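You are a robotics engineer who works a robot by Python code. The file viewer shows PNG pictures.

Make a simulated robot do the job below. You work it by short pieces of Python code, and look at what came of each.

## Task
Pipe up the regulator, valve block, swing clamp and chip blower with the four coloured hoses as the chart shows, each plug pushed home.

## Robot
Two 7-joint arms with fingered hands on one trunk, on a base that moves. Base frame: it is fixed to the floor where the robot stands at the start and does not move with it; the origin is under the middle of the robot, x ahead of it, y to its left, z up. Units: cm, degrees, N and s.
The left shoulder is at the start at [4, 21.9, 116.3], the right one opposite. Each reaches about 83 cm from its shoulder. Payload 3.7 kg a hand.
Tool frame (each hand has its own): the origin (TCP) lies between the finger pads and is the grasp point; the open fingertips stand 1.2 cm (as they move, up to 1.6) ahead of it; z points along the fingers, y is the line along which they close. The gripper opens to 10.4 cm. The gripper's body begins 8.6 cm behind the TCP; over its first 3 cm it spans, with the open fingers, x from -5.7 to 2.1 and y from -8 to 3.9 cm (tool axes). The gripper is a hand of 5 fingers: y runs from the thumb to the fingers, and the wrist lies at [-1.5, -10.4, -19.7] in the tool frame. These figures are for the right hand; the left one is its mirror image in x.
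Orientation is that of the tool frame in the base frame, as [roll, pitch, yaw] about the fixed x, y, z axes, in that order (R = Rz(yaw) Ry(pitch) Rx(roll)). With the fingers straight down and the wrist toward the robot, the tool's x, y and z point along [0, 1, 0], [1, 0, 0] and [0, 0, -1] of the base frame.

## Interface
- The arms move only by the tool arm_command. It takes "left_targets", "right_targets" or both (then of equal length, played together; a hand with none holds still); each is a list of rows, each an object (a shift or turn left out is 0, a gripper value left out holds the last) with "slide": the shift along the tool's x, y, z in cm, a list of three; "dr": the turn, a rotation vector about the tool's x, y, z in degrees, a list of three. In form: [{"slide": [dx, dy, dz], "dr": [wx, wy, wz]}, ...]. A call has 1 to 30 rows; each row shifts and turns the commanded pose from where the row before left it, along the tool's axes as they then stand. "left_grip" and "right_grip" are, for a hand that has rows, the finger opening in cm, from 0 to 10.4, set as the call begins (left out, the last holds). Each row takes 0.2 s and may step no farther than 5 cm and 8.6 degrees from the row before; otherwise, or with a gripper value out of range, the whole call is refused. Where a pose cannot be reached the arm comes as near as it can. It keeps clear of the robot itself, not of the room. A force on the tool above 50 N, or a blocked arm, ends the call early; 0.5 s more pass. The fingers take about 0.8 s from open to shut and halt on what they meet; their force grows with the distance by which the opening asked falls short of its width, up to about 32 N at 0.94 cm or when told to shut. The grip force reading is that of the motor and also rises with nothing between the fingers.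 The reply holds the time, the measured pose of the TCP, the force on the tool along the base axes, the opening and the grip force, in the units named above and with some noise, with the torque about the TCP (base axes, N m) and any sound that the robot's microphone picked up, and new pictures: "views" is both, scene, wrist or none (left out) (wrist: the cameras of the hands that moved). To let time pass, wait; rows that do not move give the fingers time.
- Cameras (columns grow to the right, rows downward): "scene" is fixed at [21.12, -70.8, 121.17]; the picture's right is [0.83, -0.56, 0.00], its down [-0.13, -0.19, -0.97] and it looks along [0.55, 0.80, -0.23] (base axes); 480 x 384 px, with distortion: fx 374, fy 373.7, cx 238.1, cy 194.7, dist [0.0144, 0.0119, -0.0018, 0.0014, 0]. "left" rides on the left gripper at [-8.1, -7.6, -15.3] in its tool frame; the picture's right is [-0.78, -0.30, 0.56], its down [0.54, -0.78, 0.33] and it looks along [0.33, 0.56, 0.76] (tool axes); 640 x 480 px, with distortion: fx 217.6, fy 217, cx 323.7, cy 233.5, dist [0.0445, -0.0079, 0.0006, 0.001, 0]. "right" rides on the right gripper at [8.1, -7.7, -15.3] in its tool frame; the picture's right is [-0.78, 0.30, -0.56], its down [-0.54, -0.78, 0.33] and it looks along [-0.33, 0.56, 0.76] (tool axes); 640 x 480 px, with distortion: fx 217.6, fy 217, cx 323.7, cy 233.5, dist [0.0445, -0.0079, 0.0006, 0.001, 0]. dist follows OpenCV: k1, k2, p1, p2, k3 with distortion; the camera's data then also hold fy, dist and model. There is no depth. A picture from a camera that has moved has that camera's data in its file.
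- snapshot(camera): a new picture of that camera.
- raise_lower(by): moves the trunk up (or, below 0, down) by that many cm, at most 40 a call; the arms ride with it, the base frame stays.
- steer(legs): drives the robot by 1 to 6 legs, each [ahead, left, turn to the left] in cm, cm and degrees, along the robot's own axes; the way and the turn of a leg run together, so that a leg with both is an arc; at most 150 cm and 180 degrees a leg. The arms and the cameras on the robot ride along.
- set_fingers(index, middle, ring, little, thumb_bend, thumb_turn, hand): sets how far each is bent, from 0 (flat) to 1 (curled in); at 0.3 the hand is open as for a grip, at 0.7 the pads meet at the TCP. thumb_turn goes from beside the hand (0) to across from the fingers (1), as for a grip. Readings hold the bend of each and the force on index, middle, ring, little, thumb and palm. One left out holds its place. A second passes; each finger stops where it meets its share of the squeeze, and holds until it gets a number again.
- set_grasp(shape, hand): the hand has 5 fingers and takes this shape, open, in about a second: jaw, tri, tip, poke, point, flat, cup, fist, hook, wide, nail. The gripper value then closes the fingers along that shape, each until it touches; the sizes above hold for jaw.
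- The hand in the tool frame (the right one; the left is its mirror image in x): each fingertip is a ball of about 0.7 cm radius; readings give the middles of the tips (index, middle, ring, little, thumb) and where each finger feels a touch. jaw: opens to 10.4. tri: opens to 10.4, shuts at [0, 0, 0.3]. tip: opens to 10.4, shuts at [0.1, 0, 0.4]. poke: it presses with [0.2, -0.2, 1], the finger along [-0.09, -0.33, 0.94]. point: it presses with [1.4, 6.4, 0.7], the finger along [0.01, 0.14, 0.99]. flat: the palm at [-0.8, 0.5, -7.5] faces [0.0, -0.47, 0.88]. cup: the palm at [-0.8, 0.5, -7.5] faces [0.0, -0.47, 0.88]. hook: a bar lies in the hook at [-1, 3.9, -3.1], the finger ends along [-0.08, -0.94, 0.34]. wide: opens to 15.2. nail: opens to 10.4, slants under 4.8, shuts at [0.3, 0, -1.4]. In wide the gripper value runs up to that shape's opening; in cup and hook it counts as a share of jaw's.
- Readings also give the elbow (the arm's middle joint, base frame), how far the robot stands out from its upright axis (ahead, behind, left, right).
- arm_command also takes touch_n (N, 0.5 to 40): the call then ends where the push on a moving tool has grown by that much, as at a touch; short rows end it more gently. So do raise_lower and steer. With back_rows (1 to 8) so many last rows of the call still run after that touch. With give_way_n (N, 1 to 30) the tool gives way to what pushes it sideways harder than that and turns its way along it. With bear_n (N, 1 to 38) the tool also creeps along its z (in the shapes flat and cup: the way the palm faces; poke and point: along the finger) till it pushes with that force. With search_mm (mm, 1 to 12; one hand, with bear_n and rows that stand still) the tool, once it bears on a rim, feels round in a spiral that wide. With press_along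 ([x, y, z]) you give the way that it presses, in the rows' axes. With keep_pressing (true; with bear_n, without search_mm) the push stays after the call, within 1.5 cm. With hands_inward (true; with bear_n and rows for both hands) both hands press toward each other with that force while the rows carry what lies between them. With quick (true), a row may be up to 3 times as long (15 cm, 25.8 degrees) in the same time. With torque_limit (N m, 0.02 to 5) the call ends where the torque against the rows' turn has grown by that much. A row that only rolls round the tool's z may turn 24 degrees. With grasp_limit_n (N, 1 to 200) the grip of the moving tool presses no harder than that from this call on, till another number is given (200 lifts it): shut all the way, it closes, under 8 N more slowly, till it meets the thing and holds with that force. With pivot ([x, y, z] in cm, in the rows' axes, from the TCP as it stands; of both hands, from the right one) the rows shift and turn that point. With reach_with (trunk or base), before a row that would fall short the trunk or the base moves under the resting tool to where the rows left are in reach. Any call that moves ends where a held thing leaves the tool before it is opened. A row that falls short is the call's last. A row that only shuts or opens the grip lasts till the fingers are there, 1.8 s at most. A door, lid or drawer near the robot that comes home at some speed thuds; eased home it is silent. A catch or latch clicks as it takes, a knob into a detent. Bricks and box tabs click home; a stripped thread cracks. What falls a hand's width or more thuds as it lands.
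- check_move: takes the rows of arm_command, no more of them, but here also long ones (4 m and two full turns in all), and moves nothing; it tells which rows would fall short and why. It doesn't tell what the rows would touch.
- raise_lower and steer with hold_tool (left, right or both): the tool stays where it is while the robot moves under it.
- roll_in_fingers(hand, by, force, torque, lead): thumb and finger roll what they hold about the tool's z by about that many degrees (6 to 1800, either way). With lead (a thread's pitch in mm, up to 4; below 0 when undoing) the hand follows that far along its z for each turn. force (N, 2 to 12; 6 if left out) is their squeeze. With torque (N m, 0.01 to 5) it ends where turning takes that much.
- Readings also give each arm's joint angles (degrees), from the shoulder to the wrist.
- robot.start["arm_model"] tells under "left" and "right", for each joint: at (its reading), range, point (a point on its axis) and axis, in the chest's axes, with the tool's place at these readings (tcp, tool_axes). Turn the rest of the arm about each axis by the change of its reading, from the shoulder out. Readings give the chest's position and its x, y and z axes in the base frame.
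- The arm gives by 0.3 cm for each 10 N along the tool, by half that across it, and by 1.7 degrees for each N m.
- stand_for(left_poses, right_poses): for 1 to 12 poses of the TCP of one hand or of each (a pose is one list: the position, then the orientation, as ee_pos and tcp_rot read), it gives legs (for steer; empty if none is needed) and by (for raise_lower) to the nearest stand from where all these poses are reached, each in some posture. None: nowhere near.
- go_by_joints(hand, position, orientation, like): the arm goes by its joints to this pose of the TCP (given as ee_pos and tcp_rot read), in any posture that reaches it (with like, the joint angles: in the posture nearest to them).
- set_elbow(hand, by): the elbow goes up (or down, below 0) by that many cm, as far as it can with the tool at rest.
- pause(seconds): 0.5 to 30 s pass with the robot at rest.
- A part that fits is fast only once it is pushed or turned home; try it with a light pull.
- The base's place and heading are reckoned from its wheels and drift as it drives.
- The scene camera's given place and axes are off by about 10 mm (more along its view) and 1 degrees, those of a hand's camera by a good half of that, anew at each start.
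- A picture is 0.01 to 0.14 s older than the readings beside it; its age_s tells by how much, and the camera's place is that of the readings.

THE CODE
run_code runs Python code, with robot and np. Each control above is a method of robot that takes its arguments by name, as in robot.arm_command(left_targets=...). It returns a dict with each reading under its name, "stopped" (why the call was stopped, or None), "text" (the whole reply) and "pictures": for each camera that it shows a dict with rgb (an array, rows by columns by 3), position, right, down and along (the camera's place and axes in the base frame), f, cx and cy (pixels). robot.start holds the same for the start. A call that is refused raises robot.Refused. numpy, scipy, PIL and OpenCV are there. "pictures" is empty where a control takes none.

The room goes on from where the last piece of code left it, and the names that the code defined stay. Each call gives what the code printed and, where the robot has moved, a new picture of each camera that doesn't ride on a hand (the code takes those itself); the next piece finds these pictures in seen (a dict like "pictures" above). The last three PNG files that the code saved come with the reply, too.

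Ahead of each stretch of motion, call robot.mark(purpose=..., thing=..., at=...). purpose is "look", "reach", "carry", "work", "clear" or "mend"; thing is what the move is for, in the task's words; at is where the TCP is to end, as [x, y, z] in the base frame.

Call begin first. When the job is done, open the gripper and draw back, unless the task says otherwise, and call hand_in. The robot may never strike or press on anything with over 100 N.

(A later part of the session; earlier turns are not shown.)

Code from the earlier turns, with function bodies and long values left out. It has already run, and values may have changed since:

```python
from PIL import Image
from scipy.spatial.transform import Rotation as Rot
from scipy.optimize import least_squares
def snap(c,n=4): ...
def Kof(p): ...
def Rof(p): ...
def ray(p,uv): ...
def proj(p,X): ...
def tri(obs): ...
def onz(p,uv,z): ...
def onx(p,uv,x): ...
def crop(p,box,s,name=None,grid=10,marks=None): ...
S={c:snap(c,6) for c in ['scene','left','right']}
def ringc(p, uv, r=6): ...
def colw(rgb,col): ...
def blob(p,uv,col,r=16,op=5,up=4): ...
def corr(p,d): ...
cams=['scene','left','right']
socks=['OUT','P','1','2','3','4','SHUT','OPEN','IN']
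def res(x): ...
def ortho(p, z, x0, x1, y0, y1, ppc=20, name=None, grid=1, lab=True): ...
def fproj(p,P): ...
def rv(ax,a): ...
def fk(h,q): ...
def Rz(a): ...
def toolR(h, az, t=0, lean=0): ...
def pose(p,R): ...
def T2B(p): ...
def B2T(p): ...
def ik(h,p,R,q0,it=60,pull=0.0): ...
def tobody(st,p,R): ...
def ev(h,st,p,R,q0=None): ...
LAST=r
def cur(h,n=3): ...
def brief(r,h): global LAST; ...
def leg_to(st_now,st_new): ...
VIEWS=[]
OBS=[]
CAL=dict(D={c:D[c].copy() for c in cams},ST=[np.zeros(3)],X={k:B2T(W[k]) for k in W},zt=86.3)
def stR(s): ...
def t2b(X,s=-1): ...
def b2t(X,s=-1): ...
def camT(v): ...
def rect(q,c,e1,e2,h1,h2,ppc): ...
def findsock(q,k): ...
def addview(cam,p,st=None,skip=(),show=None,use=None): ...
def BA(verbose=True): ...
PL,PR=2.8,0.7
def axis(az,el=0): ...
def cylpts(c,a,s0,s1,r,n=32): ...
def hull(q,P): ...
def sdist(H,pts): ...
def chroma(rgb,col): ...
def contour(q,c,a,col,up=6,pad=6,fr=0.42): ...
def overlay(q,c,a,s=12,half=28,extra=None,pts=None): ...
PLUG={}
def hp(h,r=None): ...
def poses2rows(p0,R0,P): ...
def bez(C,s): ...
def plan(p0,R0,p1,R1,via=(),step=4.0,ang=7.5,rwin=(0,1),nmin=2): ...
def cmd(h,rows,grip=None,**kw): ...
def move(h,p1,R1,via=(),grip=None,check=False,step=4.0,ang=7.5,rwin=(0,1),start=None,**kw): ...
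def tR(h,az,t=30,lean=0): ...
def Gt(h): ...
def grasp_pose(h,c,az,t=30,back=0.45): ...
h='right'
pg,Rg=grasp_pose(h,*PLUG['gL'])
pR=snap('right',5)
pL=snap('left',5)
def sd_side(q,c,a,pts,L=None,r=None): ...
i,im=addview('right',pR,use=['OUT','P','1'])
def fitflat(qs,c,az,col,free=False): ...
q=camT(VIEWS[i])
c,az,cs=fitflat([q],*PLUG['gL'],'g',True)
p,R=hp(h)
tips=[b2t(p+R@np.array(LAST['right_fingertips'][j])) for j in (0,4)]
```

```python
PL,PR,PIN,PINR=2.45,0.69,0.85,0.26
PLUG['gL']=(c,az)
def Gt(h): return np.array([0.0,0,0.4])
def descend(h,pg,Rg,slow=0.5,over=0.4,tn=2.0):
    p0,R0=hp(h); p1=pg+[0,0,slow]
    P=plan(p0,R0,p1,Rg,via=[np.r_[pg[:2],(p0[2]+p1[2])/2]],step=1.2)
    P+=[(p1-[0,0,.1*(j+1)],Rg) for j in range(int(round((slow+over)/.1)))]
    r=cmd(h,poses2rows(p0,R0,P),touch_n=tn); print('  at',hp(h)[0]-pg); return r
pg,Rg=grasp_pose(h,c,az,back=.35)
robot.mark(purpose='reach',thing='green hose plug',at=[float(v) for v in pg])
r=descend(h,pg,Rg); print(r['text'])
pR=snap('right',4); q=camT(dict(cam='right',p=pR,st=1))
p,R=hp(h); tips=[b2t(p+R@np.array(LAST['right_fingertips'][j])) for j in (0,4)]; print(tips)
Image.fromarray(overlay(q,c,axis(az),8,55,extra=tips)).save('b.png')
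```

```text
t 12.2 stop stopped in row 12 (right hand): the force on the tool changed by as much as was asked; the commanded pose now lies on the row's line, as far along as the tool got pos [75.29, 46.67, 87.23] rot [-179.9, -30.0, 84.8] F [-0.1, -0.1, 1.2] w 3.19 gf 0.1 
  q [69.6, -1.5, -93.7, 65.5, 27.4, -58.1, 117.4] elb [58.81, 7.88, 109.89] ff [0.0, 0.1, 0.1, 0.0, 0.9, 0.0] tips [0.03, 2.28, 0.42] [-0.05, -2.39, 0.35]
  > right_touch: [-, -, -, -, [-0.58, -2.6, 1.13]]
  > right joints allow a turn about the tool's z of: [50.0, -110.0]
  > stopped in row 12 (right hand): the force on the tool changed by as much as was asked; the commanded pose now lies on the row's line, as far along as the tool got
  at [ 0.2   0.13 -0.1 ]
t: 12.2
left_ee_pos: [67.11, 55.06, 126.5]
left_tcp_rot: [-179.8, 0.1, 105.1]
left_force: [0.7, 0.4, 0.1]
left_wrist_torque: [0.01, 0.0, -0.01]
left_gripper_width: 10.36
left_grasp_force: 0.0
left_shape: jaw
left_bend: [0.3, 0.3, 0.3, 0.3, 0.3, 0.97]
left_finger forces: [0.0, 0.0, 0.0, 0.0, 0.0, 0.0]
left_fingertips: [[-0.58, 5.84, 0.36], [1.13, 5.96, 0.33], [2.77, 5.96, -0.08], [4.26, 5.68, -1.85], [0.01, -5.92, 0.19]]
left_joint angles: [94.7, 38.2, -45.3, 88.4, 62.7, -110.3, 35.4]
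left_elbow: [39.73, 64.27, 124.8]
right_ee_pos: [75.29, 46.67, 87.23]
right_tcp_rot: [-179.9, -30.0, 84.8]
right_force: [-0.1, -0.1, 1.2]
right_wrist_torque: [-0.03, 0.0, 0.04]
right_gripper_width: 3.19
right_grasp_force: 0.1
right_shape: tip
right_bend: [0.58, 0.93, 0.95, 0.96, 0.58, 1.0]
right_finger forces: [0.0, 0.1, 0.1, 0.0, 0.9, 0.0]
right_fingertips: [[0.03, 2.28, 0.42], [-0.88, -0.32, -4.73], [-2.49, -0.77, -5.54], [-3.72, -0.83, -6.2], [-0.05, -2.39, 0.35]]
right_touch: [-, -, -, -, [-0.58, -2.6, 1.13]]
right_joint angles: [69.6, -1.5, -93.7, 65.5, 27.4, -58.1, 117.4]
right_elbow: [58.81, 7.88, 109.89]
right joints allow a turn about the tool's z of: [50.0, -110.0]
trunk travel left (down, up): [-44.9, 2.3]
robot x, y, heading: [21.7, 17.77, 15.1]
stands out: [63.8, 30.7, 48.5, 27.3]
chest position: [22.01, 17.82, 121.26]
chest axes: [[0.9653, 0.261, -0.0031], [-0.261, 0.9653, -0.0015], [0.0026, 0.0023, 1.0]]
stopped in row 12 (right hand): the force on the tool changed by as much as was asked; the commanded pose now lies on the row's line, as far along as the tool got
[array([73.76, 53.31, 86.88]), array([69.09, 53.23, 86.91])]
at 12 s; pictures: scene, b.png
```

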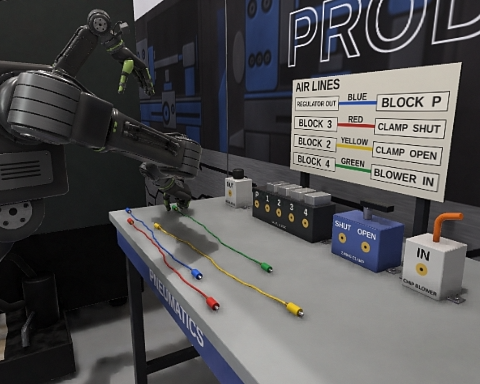

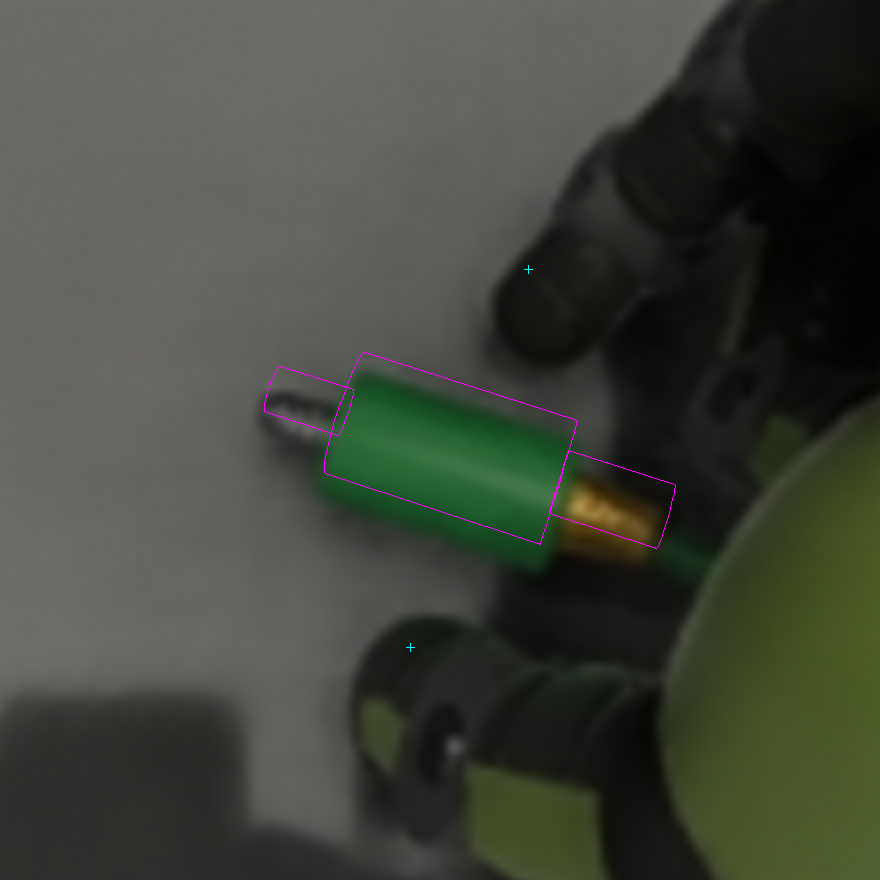

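```python
p,R=hp(h)
for j in range(5):
    s=robot.snapshot(camera='right'); q=s['pictures']['right']
    print(R.T@(q['position']-p),(Rof(q)@R).ravel().round(4).tolist(),q['position'])
print(s['text'],s['taken'])
p0,R0=hp('right',robot.start); q=S['right']; print(R0.T@(q['position']-p0),(Rof(q)@R0).ravel().round(4).tolist())
```

```text
[  8.03  -7.65 -15.2 ] [-0.7749, 0.2978, -0.5576, -0.5361, -0.7768, 0.3304, -0.3347, 0.555, 0.7615] [ 67.64  46.71 104.42]
[  8.03  -7.65 -15.2 ] [-0.7749, 0.2978, -0.5576, -0.5361, -0.7768, 0.3304, -0.3347, 0.555, 0.7615] [ 67.64  46.71 104.42]
[  8.03  -7.65 -15.2 ] [-0.7749, 0.2978, -0.5576, -0.5361, -0.7768, 0.3304, -0.3347, 0.555, 0.7615] [ 67.64  46.71 104.42]
[  8.03  -7.65 -15.2 ] [-0.7749, 0.2978, -0.5576, -0.5361, -0.7768, 0.3304, -0.3347, 0.555, 0.7615] [ 67.64  46.71 104.42]
[  8.03  -7.65 -15.2 ] [-0.7749, 0.2978, -0.5576, -0.5361, -0.7768, 0.3304, -0.3347, 0.555, 0.7615] [ 67.64  46.71 104.42]
taken 
[  8.14  -7.59 -15.28] [-0.7745, 0.298, -0.5579, -0.5373, -0.7756, 0.3316, -0.3339, 0.5564, 0.7608]
at 12 s; pictures: none, as the robot has not moved
```

```python
pA=VIEWS[5]['p']
Image.fromarray(np.hstack([crop(pA,(290,225,380,335),8),crop(pR,(290,225,380,335),8)])).save('a.png')
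i,im=addview('right',pR,use=['OUT','P','1']); 
q=camT(VIEWS[i]); print([(o[1],fproj(q,CAL['X'][o[1]])[0]-o[2]) for o in OBS if o[0]==i])
print(fitflat([q],c,az,'g')[:2],c)
print(pA['position'],pR['position'])
Image.fromarray(pR['rgb']).resize((1280,960),Image.LANCZOS).save('b.png')
```

```text
right 6 {'OUT': np.float64(1.2), 'P': np.float64(1.23)}
[('OUT', array([ 0.86, -1.89])), ('P', array([ 1.02, -1.8 ]))]
   L,r [2.48 0.68]
(array([71.05, 53.45, 86.97]), np.float64(89.64735430103781)) [71.29 53.49 86.98]
[ 67.2   46.74 109.07] [ 67.64  46.71 104.42]
at 12 s; pictures: a.png, b.png
```

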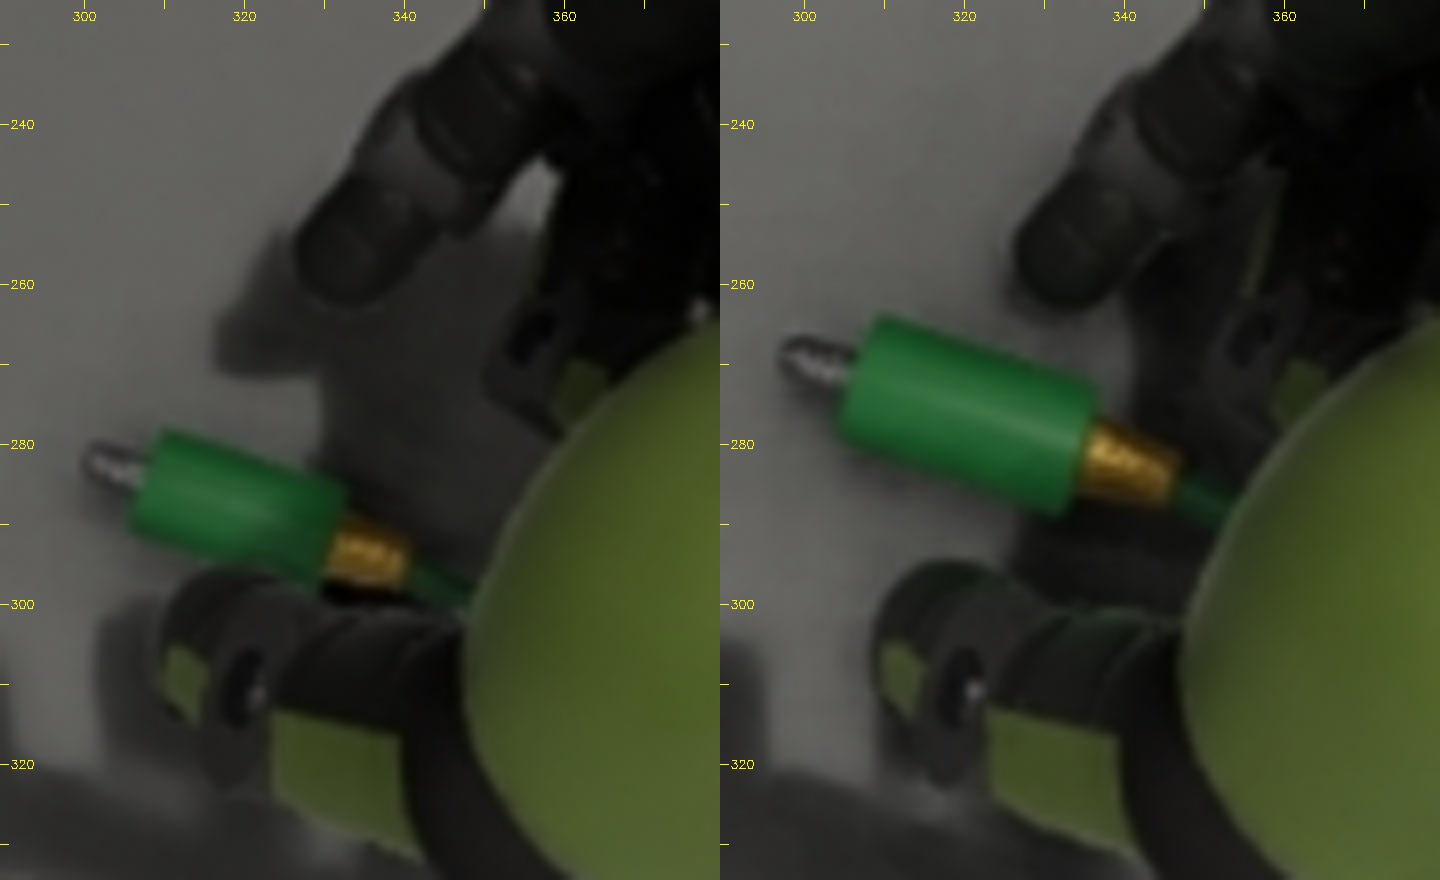

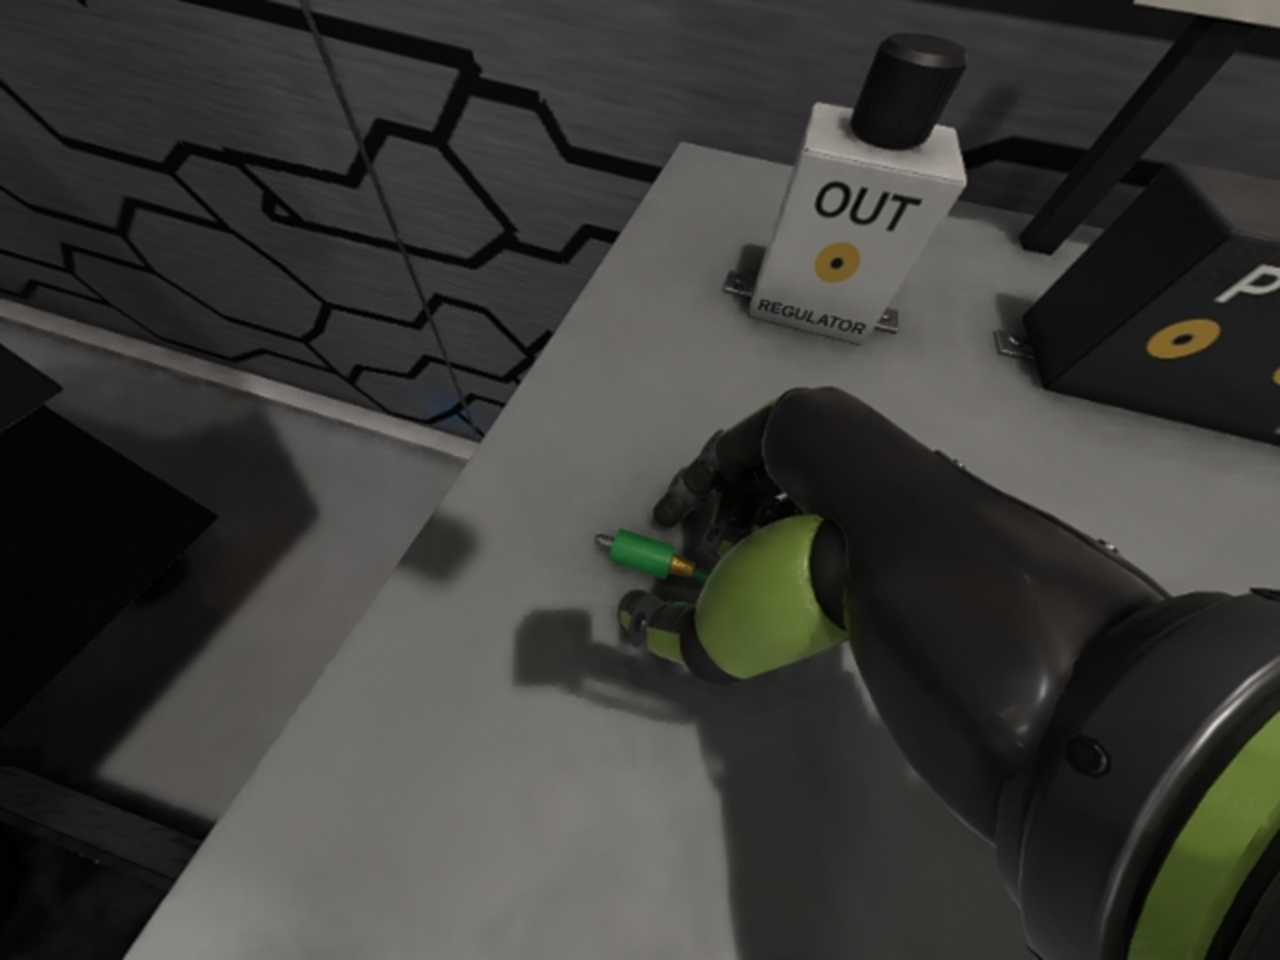

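```python
from scipy.sparse import lil_matrix
def orth(R): U,_,Vt=np.linalg.svd(R); return U@Vt
MOUNT={}
for hh in ['left','right']:
    p0,R0=hp(hh,robot.start); q=S[hh]; print(hh,R0.T@(q['position']-p0))
Rm=orth(np.array([-0.7747,0.2979,-0.5578,-0.5367,-0.7762,0.331,-0.3343,0.5557,0.7612]).reshape(3,3))
MOUNT['right']=(np.array([8.09,-7.65,-15.27]),Rm)
Rl=Rm*np.array([-1,1,1])*np.array([[-1],[1],[1]]); MOUNT['left']=(np.array([-8.09,-7.65,-15.27]),Rl); print(Rl)
def camTool(hh,p):
    q=dict(p); q['position']=MOUNT[hh][0]; q['right'],q['down'],q['along']=MOUNT[hh][1]; return corr(q,CAL['D'][hh])
def toolfromcam(hh,p):
    R=orth(Rof(p)).T@MOUNT[hh][1]; return p['position']-R@MOUNT[hh][0],R
def camT(v):
    q=corr(v['p'],CAL['D'][v['cam']]+v.get('n',0)); R,t=stR(0 if v['cam']=='scene' else v['st'])
    q['position']=R.T@(q['position']-t)
    for k in ['right','down','along']: q[k]=R.T@q[k]
    return q
TIPOBS=[('right',np.array([0.03,2.28,0.42]),np.array([333.3,255.6]),1.5)]
ZT=[85.98]
NS=np.array([.08,.08,.08,.1,.1,.1])
def BA(verbose=2):
    nm=sorted({o[1] for o in OBS}); ns=len(CAL['ST']); byv={}
    for o in OBS: byv.setdefault(o[0],[]).append(o)
    hv=[i for i in byv if VIEWS[i]['cam']!='scene']
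    x0=np.r_[np.ravel([CAL['D'][c] for c in cams]),np.ravel(CAL['ST']),CAL['zt'],np.ravel([CAL['X'][k] for k in nm]),np.ravel([VIEWS[i].get('n',np.zeros(6)) for i in hv])]
    o1=19+3*ns;o2=o1+3*len(nm)
    def setx(x):
        x=x.copy();CAL['D']=dict(zip(cams,x[:18].reshape(3,6)));CAL['ST']=list(x[18:18+3*ns].reshape(-1,3));CAL['zt']=x[18+3*ns]
        CAL['X'].update(zip(nm,x[o1:o2].reshape(-1,3)))
        for i,n in zip(hv,x[o2:].reshape(-1,6)): VIEWS[i]['n']=n
    def fv(i):
        os=byv[i];X=CAL['X'];e=(fproj(camT(VIEWS[i]),np.array([X[o[1]] for o in os]))-[o[2] for o in os])/np.array([o[3] for o in os])[:,None]
        return np.r_[e.ravel(),VIEWS[i]['n']/NS] if i in hv else e.ravel()
    def f(x):
        setx(x);X=CAL['X'];r=[]
        for i in byv: r+=list(fv(i))
        r+=list(CAL['D']['scene']/[.7,.7,1.2,.7,.7,.7])
        for c in ['left','right']: r+=list(CAL['D'][c]/[.4,.4,.6,.4,.4,.4])
        r+=list(CAL['ST'][0]/[3,3,3])
        for s in range(1,ns): r+=list((CAL['ST'][s]-CAL['ST'][s-1])/[1.5,1.5,1])
        for k in nm:
            if k in socks: r+=[(X[k][0]-90.52)/.01,(X[k][2]-X['2'][2])/.01]
            elif k[0]=='t': r.append((X[k][2]-CAL['zt'])/.05)
        r.append((X['2'][1]-17.93)/.01)
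        for k,d in zip('P134',[12,6,-6,-12]): r.append((X[k][1]-X['2'][1]-d)/.01)
        r+=[(X['SHUT'][1]-X['OPEN'][1]-7)/.02,(X['cTL'][2]-X['cTR'][2])/.05,(X['cBL'][2]-X['cBR'][2])/.05]
        r+=list((X['cTL']-X['cBL'])[:2]/.2)+list((X['cTR']-X['cBR'])[:2]/.2)
        r+=[(CAL['zt']-z)/.08 for z in ZT]
        for hh,P,uv,sg in TIPOBS: r+=list((fproj(camTool(hh,S[hh]),P)[0]-uv)/sg)
        return np.array(r)
    def jac(x):
        f0=f(x);J=np.zeros((len(f0),len(x)))
        for j in range(o2):
            y=x.copy();y[j]+=1e-5;J[:,j]=(f(y)-f0)/1e-5
        setx(x);row=0
        for i in byv:
            b=fv(i)
            if i in hv:
                n0=VIEWS[i]['n'].copy()
                for j in range(6):
                    VIEWS[i]['n']=n0+np.eye(6)[j]*1e-5;J[row:row+len(b),o2+6*hv.index(i)+j]=(fv(i)-b)/1e-5
                VIEWS[i]['n']=n0
            row+=len(b)
        return J
    s=least_squares(f,x0,jac,loss='soft_l1',f_scale=1.5,max_nfev=12,x_scale='jac');setx(s.x)
    if verbose:
        print('cost %.1f'%s.cost,CAL['D'],'ST',CAL['ST'][-1],'zt %.2f zs %.2f'%(CAL['zt'],CAL['X']['2'][2]))
        for i in list(byv)[-verbose:]:
            q=camT(VIEWS[i]); print('  v',i,VIEWS[i]['cam'],VIEWS[i].get('n'),' '.join('%s(%.1f,%.1f)'%(o[1],*(fproj(q,CAL['X'][o[1]])[0]-o[2])) for o in byv[i] if o[1] in socks))
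BA(7)
print([fproj(camTool(hh,S[hh]),P)[0]-uv for hh,P,uv,sg in TIPOBS])
for j in (3,4,5,6): print(j,fitflat([camT(VIEWS[j])],c,az,'g')[:2])
print(b2t(toolfromcam('right',pR)[0]),b2t(hp(h)[0]))
```

```text
left [ -8.3   -7.73 -15.34]
right [  8.14  -7.59 -15.28]
[[-0.77 -0.3   0.56]
 [ 0.54 -0.78  0.33]
 [ 0.33  0.56  0.76]]
cost 17.8 {'scene': array([-0.  ,  0.08,  0.04, -0.08, -0.21, -0.06]), 'left': array([ 0.69,  0.08,  0.5 ,  0.03, -0.21, -0.17]), 'right': array([-0.04,  0.06, -0.41, -0.07,  0.41, -0.37])} ST [-0.41 -0.46 -0.17] zt 86.22 zs 91.07
  v 0 scene None OUT(0.0,0.0) P(0.0,-0.0) 1(-0.1,-0.1) 2(0.1,0.1) 3(0.0,0.0) 4(-0.0,-0.0) SHUT(-0.0,-0.0) OPEN(-0.0,0.0) IN(-0.0,0.0)
  v 1 left [-0.    0.    0.01  0.    0.01  0.  ] OUT(0.1,-0.1) P(0.0,-0.0) 1(-0.0,0.0) 2(0.0,-0.0) 3(-0.0,0.1) 4(0.0,0.0) SHUT(-0.0,-0.0) OPEN(-0.0,-0.0)
  v 2 right [ 0.05  0.04 -0.02  0.02 -0.02 -0.02] OUT(-0.1,-0.1) P(-0.0,-0.0) 1(0.0,0.0) 2(0.0,-0.0) 3(0.1,0.0) 4(0.1,0.0) SHUT(0.1,0.0) OPEN(0.1,-0.1)
  v 3 left [ 0.01  0.   -0.    0.   -0.01 -0.01] OUT(0.0,0.0) P(0.0,-0.0) 1(-0.0,0.0)
  v 4 right [-0.01  0.    0.01  0.    0.02  0.01] OUT(0.0,0.0) P(0.0,0.0) 1(-0.0,-0.0) 2(-0.0,0.0) 3(-0.0,0.0) 4(-0.0,0.0) IN(0.0,-0.0)
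  v 5 right [-0.02  0.03 -0.    0.04  0.    0.  ] OUT(-0.1,0.0) P(0.0,-0.0) 1(0.0,0.0)
  v 6 right [ 0.05 -0.1  -0.02 -0.08 -0.01 -0.01] OUT(0.1,-0.1) P(-0.0,0.0)
[array([-2.73, -3.37])]
   L,r [2.36 0.67]
3 (array([71.28, 53.51, 86.91]), np.float64(89.40459167009324))
   L,r [2.41 0.66]
4 (array([71.28, 53.5 , 86.91]), np.float64(89.68270050106084))
   L,r [2.43 0.68]
5 (array([71.32, 53.51, 86.91]), np.float64(89.87988258668021))
   L,r [2.5  0.69]
6 (array([71.27, 53.46, 86.91]), np.float64(89.61149723985184))
[71.5  53.07 87.13] [71.52 53.09 87.23]
at 12 s; pictures: none, as the robot has not moved
```

```python
import types
def GN(f,x0,jac,n=6,**kw):
    x=x0.copy()
    for it in range(n):
        r=f(x);J=jac(x);w=1/np.sqrt(np.sqrt(1+(r/2.5)**2))
        dx=np.linalg.lstsq(J*w[:,None],-r*w,rcond=None)[0];x=x+dx
        if np.abs(dx).max()<2e-3: break
    global COV; COV=np.linalg.pinv(J.T@J); r=f(x)
    return types.SimpleNamespace(x=x,cost=.5*r@r)
_BA=BA
BA=types.FunctionType(_BA.__code__,globals(),'BA',_BA.__defaults__)
_ls=least_squares
def BAg(v=2):
    global least_squares
    least_squares=GN
    try: _BA(v)
    finally: least_squares=_ls
BAg(7); print(np.sqrt(np.diag(COV))[:25])
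print([fproj(camTool(hh,S[hh]),P)[0]-uv for hh,P,uv,sg in TIPOBS])
for j in (3,4,5,6): print(j,fitflat([camT(VIEWS[j])],c,az,'g')[:2])
print(b2t(toolfromcam('right',pR)[0]),b2t(hp(h)[0]))
```

```text
cost 12.8 {'scene': array([ 0.04,  0.18,  0.49, -0.05, -0.25, -0.11]), 'left': array([ 0.51,  0.  ,  0.93,  0.04, -0.22, -0.19]), 'right': array([-0.22, -0.15, -0.08, -0.1 ,  0.43, -0.39])} ST [-0.11 -0.21 -0.2 ] zt 86.00 zs 90.82
  v 0 scene None OUT(-0.0,0.0) P(0.0,0.0) 1(-0.1,-0.1) 2(0.1,0.1) 3(0.0,0.1) 4(-0.0,-0.0) SHUT(-0.0,-0.0) OPEN(-0.0,0.0) IN(-0.0,0.0)
  v 1 left [-0.01  0.01  0.02  0.02  0.02 -0.01] OUT(0.1,-0.0) P(0.0,-0.0) 1(-0.0,0.0) 2(0.0,-0.0) 3(-0.0,0.1) 4(0.0,0.0) SHUT(-0.0,0.0) OPEN(0.0,-0.0)
  v 2 right [ 0.03  0.01 -0.01 -0.01 -0.   -0.02] OUT(-0.1,-0.0) P(-0.0,-0.0) 1(-0.0,0.0) 2(0.0,-0.0) 3(0.0,-0.0) 4(0.0,0.0) SHUT(0.1,-0.0) OPEN(0.1,-0.1)
  v 3 left [ 0.02 -0.01 -0.01 -0.02 -0.03 -0.  ] OUT(0.0,-0.0) P(0.0,-0.0) 1(-0.0,0.0)
  v 4 right [ 0.01 -0.01 -0.01 -0.01 -0.02  0.  ] OUT(0.0,-0.0) P(0.0,0.0) 1(-0.0,-0.0) 2(0.0,0.0) 3(-0.0,0.0) 4(-0.0,0.0) IN(0.0,-0.0)
  v 5 right [-0.05  0.08  0.01  0.07  0.02  0.  ] OUT(-0.1,0.1) P(0.0,0.0) 1(0.0,-0.0)
  v 6 right [ 0.02 -0.05  0.   -0.05  0.01 -0.01] OUT(0.1,-0.0) P(-0.0,0.0)
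[0.38 0.39 0.27 0.17 0.22 0.25 0.19 0.24 0.19 0.23 0.16 0.21 0.12 0.14 0.17 0.18 0.1  0.16 0.19 0.18 0.23 0.2  0.13 0.23 0.08]
[array([-0.54, -0.71])]
   L,r [2.36 0.67]
3 (array([71.25, 53.53, 86.69]), np.float64(89.40813832099381))
   L,r [2.42 0.66]
4 (array([71.25, 53.49, 86.69]), np.float64(89.70084571044613))
   L,r [2.44 0.68]
5 (array([71.28, 53.53, 86.69]), np.float64(89.9028926845632))
   L,r [2.5  0.69]
6 (array([71.23, 53.48, 86.69]), np.float64(89.63873770396822))
[71.2  52.79 87.13] [71.22 52.81 87.23]
at 12 s; pictures: none, as the robot has not moved
```

```python
Z=dict(slide=[0,0,0],dr=[0,0,0])
robot.mark(purpose='reach',thing='green hose plug',at=LAST['right_ee_pos'])
r=cmd(h,[Z],grip=0.0)
pR=snap('right',4)
crop(pR,(285,230,375,320),10,'a.png')
```

```text
t 13.9 stop None pos [75.32, 46.72, 87.27] rot [180.0, -30.0, 84.9] F [-0.6, 0.6, 0.9] w 0.92 gf 14.6 
  q [69.6, -1.7, -93.7, 65.3, 27.3, -58.1, 117.4] elb [59.15, 7.88, 110.05] ff [15.1, 0.1, 0.0, 0.0, 14.9, 0.0] tips [0.06, 1.14, 0.45] [-0.04, -1.17, 0.31]
  > left_mean force: [-0.16, 0.03, 0.1]
  > right_mean force: [-0.33, 0.01, 1.17]
  > right_touch: [[-0.05, 0.83, 0.37], -, -, -, [0.08, -0.77, 0.38]]
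  > right joints allow a turn about the tool's z of: [50.0, -110.0]
at 14 s; pictures: scene, a.png
```

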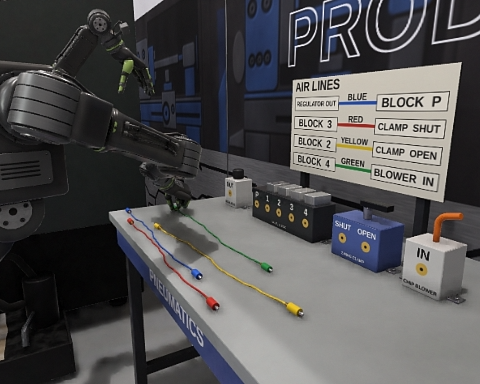

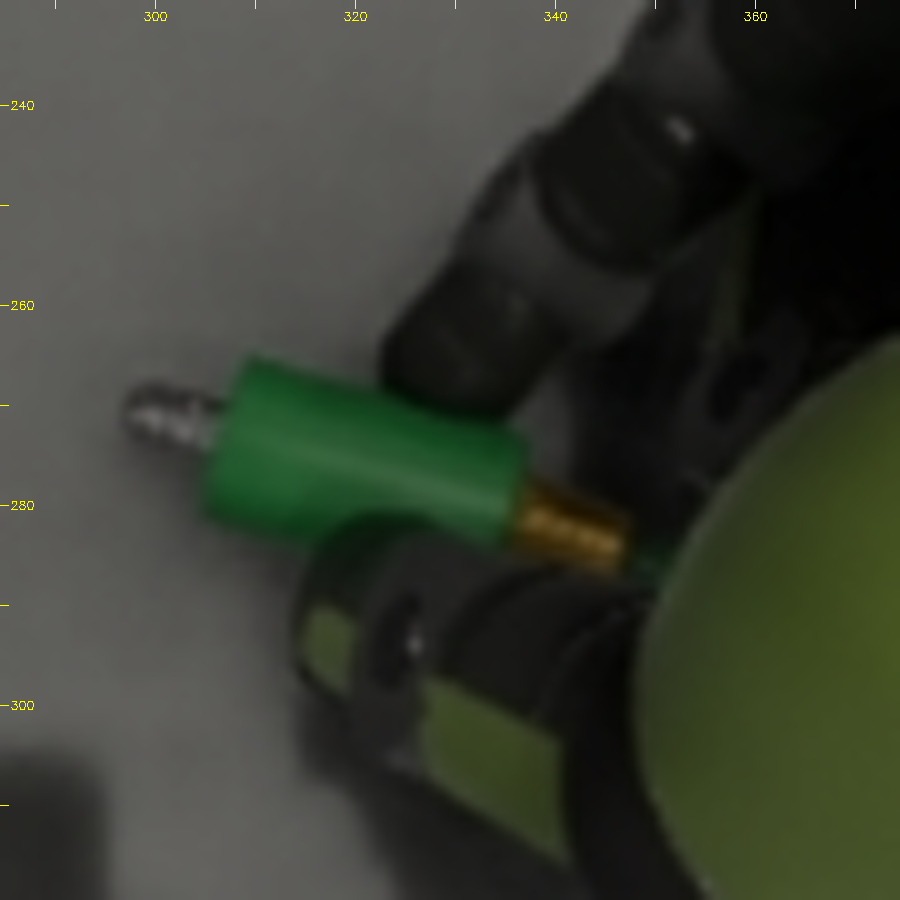

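```python
def toolT(h,r=None):
    p,R=hp(h,r); return b2t(p),stR(-1)[0].T@R
p,R=toolT(h); c6,az6,_=fitflat([camT(VIEWS[6])],c,az,'g')
HOLD=dict(c=R.T@(c6-p),a=R.T@axis(az6)); HOLD['c'][1]=0; print(HOLD)
def ins_pose(h,k,gap,lean=0):
    R=tR(h,0,30,lean); a=R@HOLD['a']; n=stR(-1)[0][:,0]
    w=np.cross(a,n); R=Rot.from_rotvec(w/np.linalg.norm(w)*np.arcsin(np.linalg.norm(w))).as_matrix()@R
    tip=t2b(CAL['X'][k]-[gap,0,0]); return tip-R@(HOLD['c']+(PL/2+PIN)*HOLD['a']),R
p1,R1=ins_pose(h,'4',4.0); p0,R0=hp(h); print(p1)
via=[p0+[0,0,12],p1+t2b([-12,6,8])-t2b([0,0,0])]
move(h,p1,R1,via=via,rwin=(.1,.95),check=True)
st=[21.7,17.77,15.1,5]
print(ev(h,st,p1,R1,LAST['right_joint angles']))
```

```text
L,r [2.5  0.69]
{'c': array([0.24, 0.  , 0.82]), 'a': array([0.87, 0.  , 0.5 ])}
[83.89 -1.11 91.4 ]
17 every row is in reach
right fingertips at the last pose, as now bent (base frame): [[83.9, -2.4, 91.1], [80.4, -0.6, 95.5], [78.6, 0.1, 95.4], [77.4, 0.2, 95.3], [84.0, 0.0, 91.2]]
e0.0 mar  1 q[  36   20  -26   89  -17 -114  125] elb[ 23. -32. -23.] wr[ 48. -21. -13.]
at 14 s; pictures: scene
```

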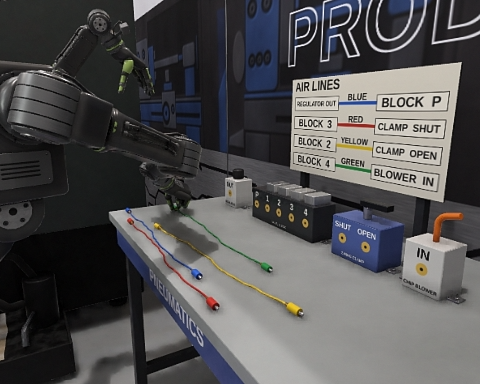

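```python
robot.mark(purpose='carry',thing='green hose plug to block 4',at=[float(v) for v in p1])
r=move(h,p1,R1,via=via,rwin=(.1,.95),step=3.5,ang=6.5)
pR=snap('right',5); pS=snap('scene',5)
Image.fromarray(pR['rgb']).resize((1280,960),Image.LANCZOS).save('a.png')
crop(pR,(285,230,375,320),10,'b.png')
crop(pS,(200,150,360,270),8,'c.png')
print(toolfromcam(h,pR)[0])
```

```text
t 18.8 stop None pos [83.66, -0.96, 91.27] rot [179.8, -30.0, -4.9] F [0.6, -0.1, -0.2] w 0.96 gf 14.8 
  q [67.0, 40.5, -81.4, 90.2, 33.8, -110.1, 164.8] elb [59.0, -14.98, 111.63] ff [11.0, 0.1, 0.1, 0.0, 11.3, 0.0] tips [0.19, 1.15, 0.47] [0.09, -1.15, 0.28]
  > right_touch: [[0.0, 0.74, 0.51], -, -, -, [-0.05, -0.72, 0.4]]
  > right joints allow a turn about the tool's z of: [20.0, -160.0]
  err [-0.23  0.15 -0.13] [-0.17  0.01 -0.26]
[83.73 -0.78 91.31]
at 19 s; pictures: scene, a.png, b.png, c.png
```

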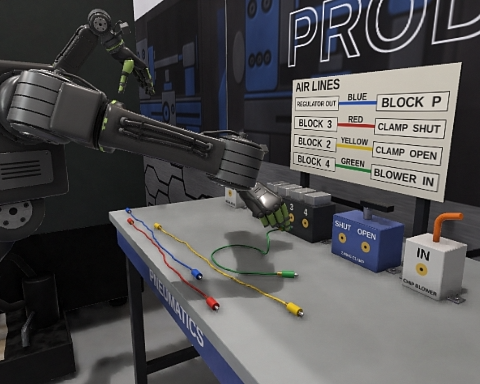

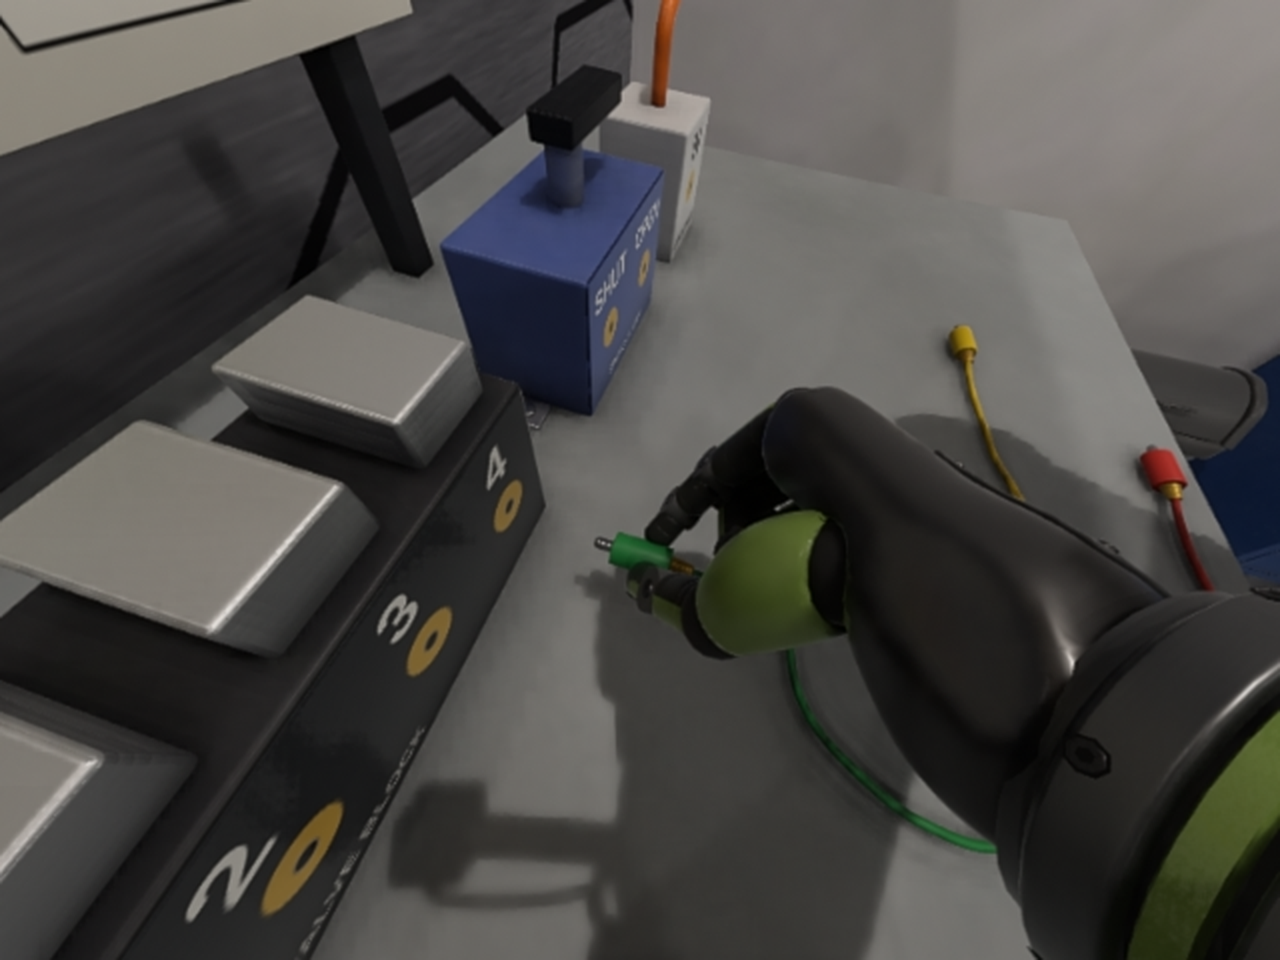

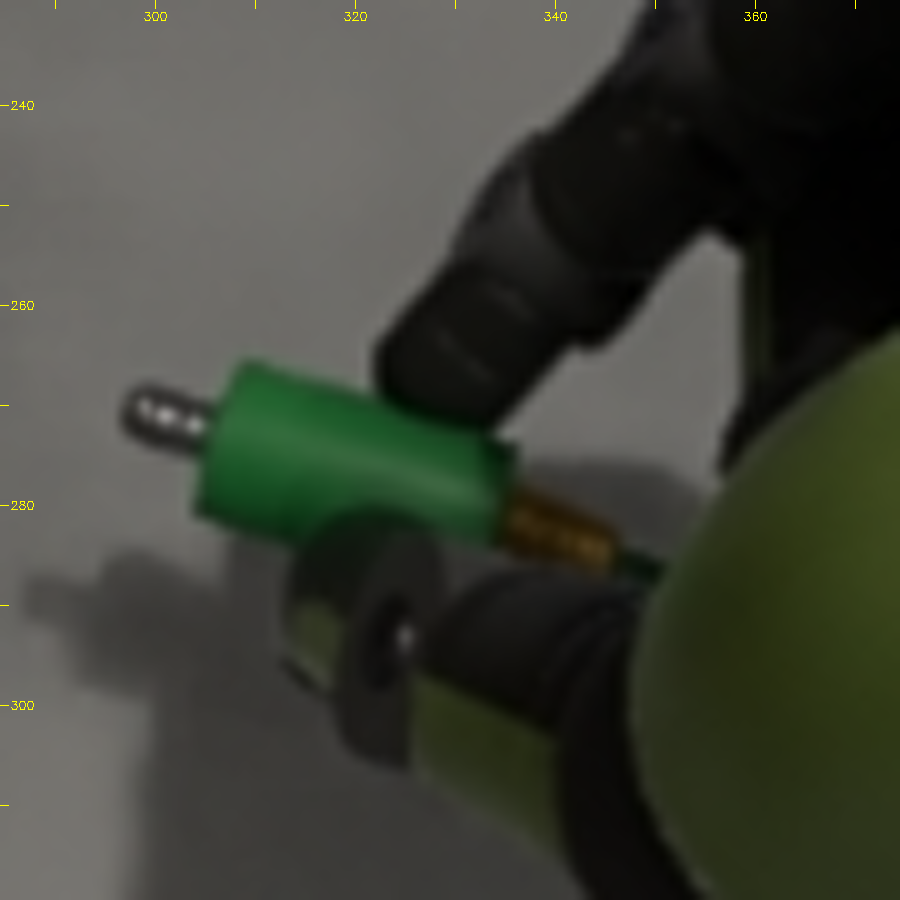

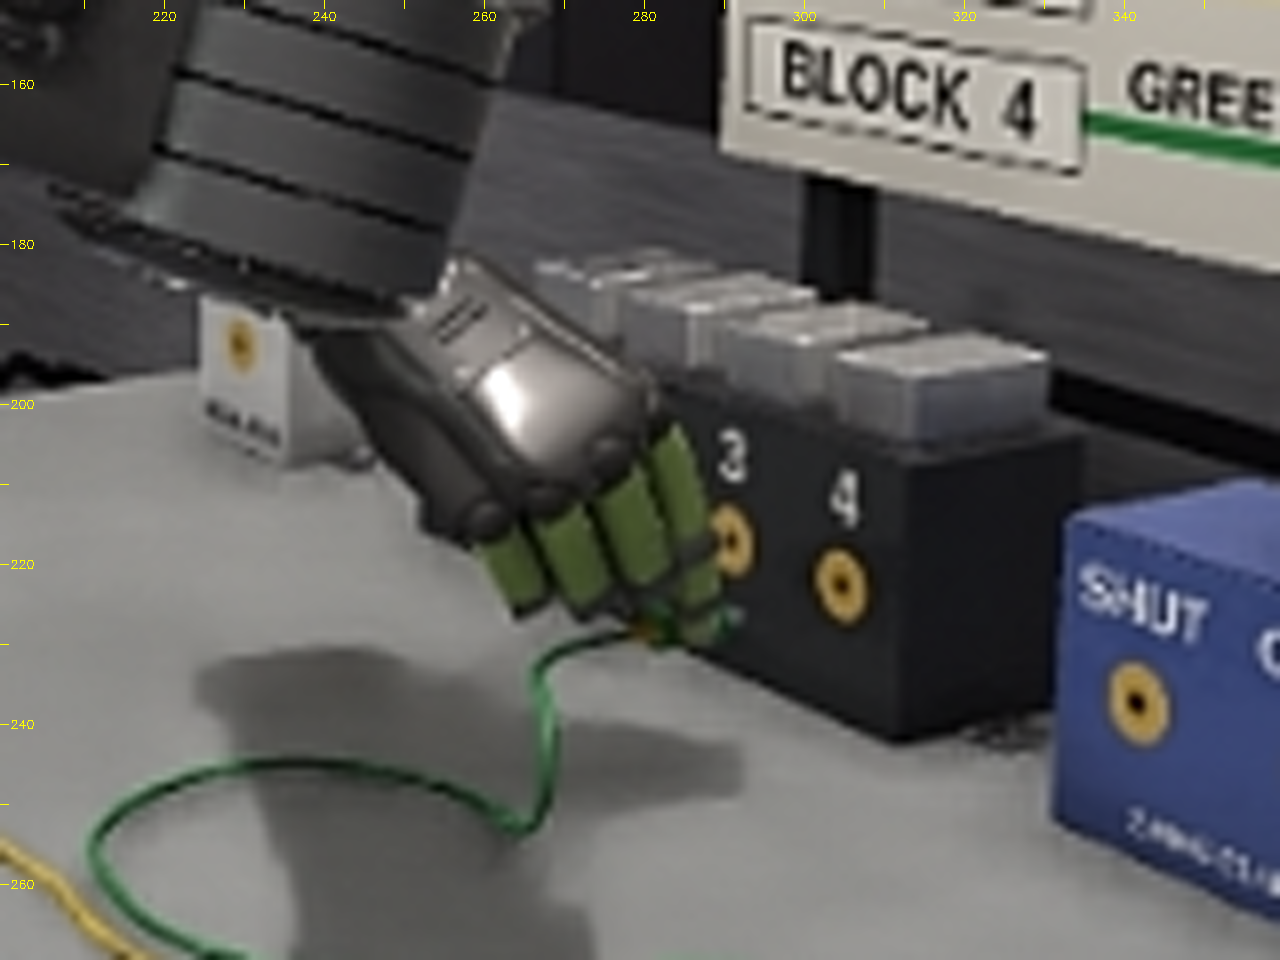

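```python
def findsock(q,k):
    c=CAL['X'][k].copy(); uv=fproj(q,c)[0]; H,Wd=q['rgb'].shape[:2]
    if not(6<uv[0]<Wd-6 and 6<uv[1]<H-6): return None
    d=c-q['position']
    if d[0]/np.linalg.norm(d)<0.12: return None
    for it in range(4):
        im,A,B=rect(q,c,[0,-1,0],[0,0,-1],2.4,2.4,20); a=im.astype(float)
        w=a[...,0]-a[...,2]; rr=np.hypot(A,B)
        bg=np.median(w[(rr>1.8)&(rr<2.3)]); w=w-bg; top=np.percentile(w[rr<2],88)
        if top<25: return None
        w=np.clip(w/top,0,1); w=np.clip((w-.25)/.5,0,1)*(rr<(2.3 if it<2 else 1.9))
        if it>=1: w[rr<0.7]=1
        ca,cb=(w*A).sum()/w.sum(),(w*B).sum()/w.sum(); c=c+[0,-ca,-cb]
    rad=np.sqrt(w.sum()/400/np.pi)
    return fproj(q,c)[0],float(rad),im
i,im=addview('right',pR,use=['2','3','4','SHUT','OPEN']); Image.fromarray(im).save('c.png'); BAg(3); print(np.sqrt(np.diag(COV))[:25])
def fithand(h,p,col,hold,sig=(.15,.15,.15,4,4)):
    # plug pose in the tool frame from the hand picture, near its last known pose
    q=camTool(h,p); c0,a0=hold['c'],hold['a']; e1=np.array([0,1.,0]); e1-=a0*(a0@e1); e1/=np.linalg.norm(e1); e2=np.cross(a0,e1); sig=np.array(sig)
    def un(x):
        a=a0+np.radians(x[3])*e1+np.radians(x[4])*e2; return c0+x[0]*a0+x[1]*e1+x[2]*e2,a/np.linalg.norm(a)
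    x=np.zeros(5)
    for it in range(2):
        pts=contour(q,*un(x),col,fr=.5)
        def f(x): return np.r_[sd_side(q,*un(x),pts),x/sig*.8]
        def jac(x):
            st=np.array([.01,.01,.01,.3,.3]); return np.array([(f(x+d)-f(x-d))/(2*s) for d,s in zip(np.diag(st),st)]).T
        def rho(z):
            n=len(pts); o=np.vstack([np.log1p(z),1/(1+z),-1/(1+z)**2]); o[0,n:]=z[n:];o[1,n:]=1;o[2,n:]=0; return o
        x=_ls(f,x,jac,loss='soft_l1',f_scale=.3,x_scale=[1,1,1,30,30],bounds=(-np.array([1,1,1,30,30]),np.array([1,1,1,30,30]))).x
        x=_ls(f,x,jac,loss=rho,f_scale=.4,x_scale=[1,1,1,30,30],bounds=(-np.array([1,1,1,30,30]),np.array([1,1,1,30,30]))).x
    c,a=un(x); print('  in hand shift',x); return dict(c=c,a=a),overlay(q,c,a,12,32,pts=pts)
def trueT(i):
    # tool pose in the table frame, as the picture's own fit has it
    v=VIEWS[i]; q=camT(v); t=camTool(v['cam'],v['p']); R=Rof(q).T@Rof(t); return q['position']-R@t['position'],R
p,R=trueT(6); c6,az6,_=fitflat([camT(VIEWS[6])],c,az,'g'); H0=dict(c=R.T@(c6-p),a=R.T@axis(az6)); print(H0)
H1,im=fithand(h,pR,'g',H0); print(H1); Image.fromarray(im).save('a.png')
p,R=trueT(i); cc=p+R@H1['c']; aa=R@H1['a']; print('tip-socket',cc+aa*(PL/2+PIN)-CAL['X']['4'],'axis',aa)
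qs=camT(dict(cam='scene',p=pS,st=0)); Image.fromarray(overlay(qs,cc,aa,24,18,extra=[CAL['X']['4']])).save('b.png')
```

```text
right 7 {'2': 1.19, '3': 1.2, '4': 1.21, 'SHUT': 1.25, 'OPEN': 1.28}
cost 13.9 {'scene': array([ 0.27,  0.18,  0.57, -0.06, -0.17, -0.06]), 'left': array([ 0.54, -0.03,  1.02,  0.04, -0.18, -0.09]), 'right': array([-0.25, -0.17,  0.07, -0.19,  0.39, -0.31])} ST [ 0.05 -0.16 -0.07] zt 85.99 zs 90.81
  v 5 right [-0.05  0.07  0.01  0.06  0.02  0.01] OUT(-0.1,0.1) P(0.0,-0.0) 1(0.0,-0.0)
  v 6 right [ 0.02 -0.07 -0.01 -0.06  0.01 -0.  ] OUT(0.1,-0.1) P(-0.0,0.0)
  v 7 right [-0.    0.02  0.06  0.03 -0.01 -0.01] 2(-0.0,-0.0) 3(0.0,0.0) 4(-0.0,-0.0) SHUT(0.0,0.0) OPEN(-0.0,0.0)
[0.29 0.39 0.23 0.17 0.18 0.24 0.18 0.23 0.16 0.22 0.15 0.17 0.08 0.09 0.1  0.1  0.09 0.12 0.15 0.16 0.18 0.08 0.08 0.15 0.07]
   L,r [2.49 0.69]
{'c': array([0.37, 0.06, 0.79]), 'a': array([ 0.87, -0.  ,  0.5 ])}
  in hand shift [ 0.01 -0.03  0.23  2.95  3.73]
{'c': array([0.26, 0.03, 1.  ]), 'a': array([0.83, 0.05, 0.55])}
tip-socket [-4.27  0.08 -0.43] axis [ 1.   -0.06 -0.06]
at 19 s; pictures: c.png, a.png, b.png
```

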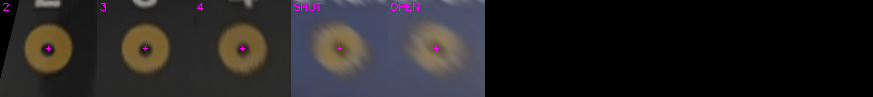

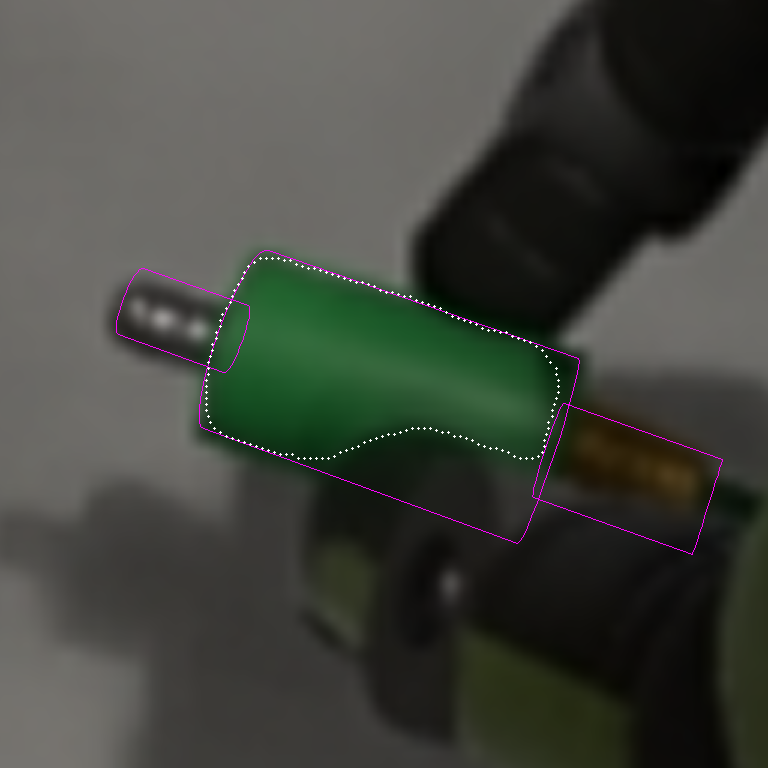

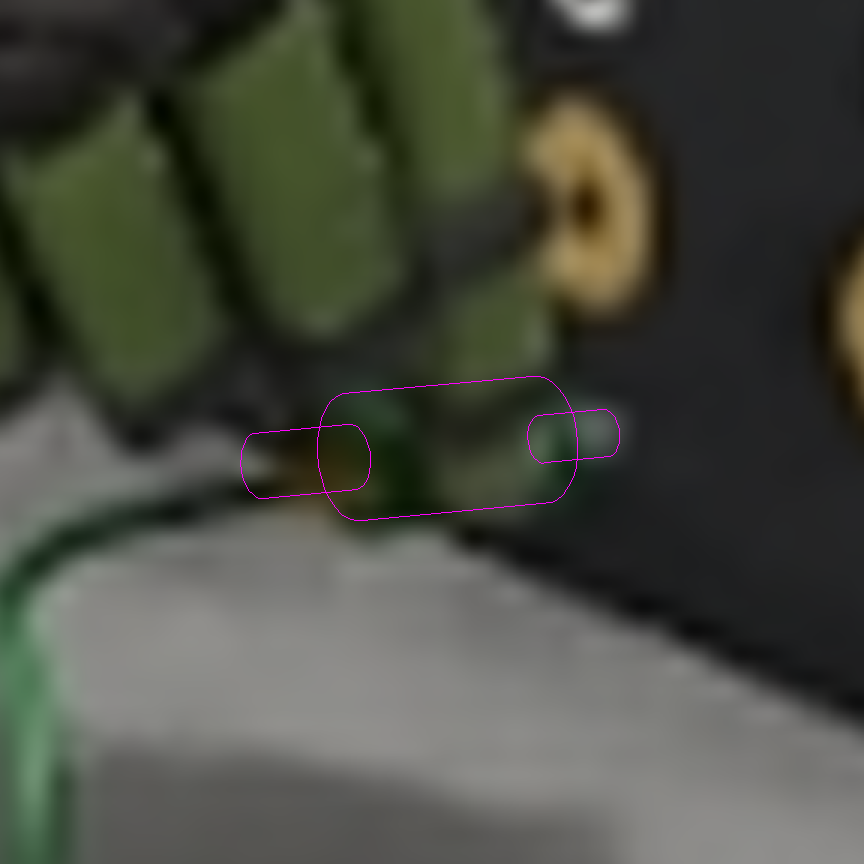

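```python
pS=snap('scene',12); qs=camT(dict(cam='scene',p=pS,st=0))
p,R=trueT(7); print(p,toolT(h)[0],b2t(toolfromcam(h,pR)[0]))
Hk=dict(c=H0['c']+[.1,0,0],a=H0['a']); cc=p+R@Hk['c']; aa=R@Hk['a']; print(cc+aa*(PL/2+PIN)-CAL['X']['4'],aa)
tips=[p+R@np.array(t) for t in LAST['right_fingertips']]
q2=dict(qs); q2['rgb']=(255*(pS['rgb']/255.)**.6).astype(np.uint8)
a=overlay(q2,cc,aa,20,22,extra=[CAL['X']['4'],CAL['X']['3'],tips[0],tips[4]])
u=fproj(q2,cc)[0]; b=crop(q2,(int(u[0])-22,int(u[1])-22,int(u[0])+22,int(u[1])+22),20,grid=5)
Image.fromarray(np.hstack([a,b])).save('a.png')
Image.fromarray(overlay(camTool(h,pR),Hk['c'],Hk['a'],14,32,extra=[np.array(LAST['right_fingertips'][j]) for j in (0,4)])).save('b.png')
```

```text
[83.46  6.16 91.25] [83.41  5.99 91.27] [83.46  6.17 91.31]
[-4.19  0.15 -0.01] [ 1.   -0.01  0.  ]
at 19 s; pictures: a.png, b.png
```

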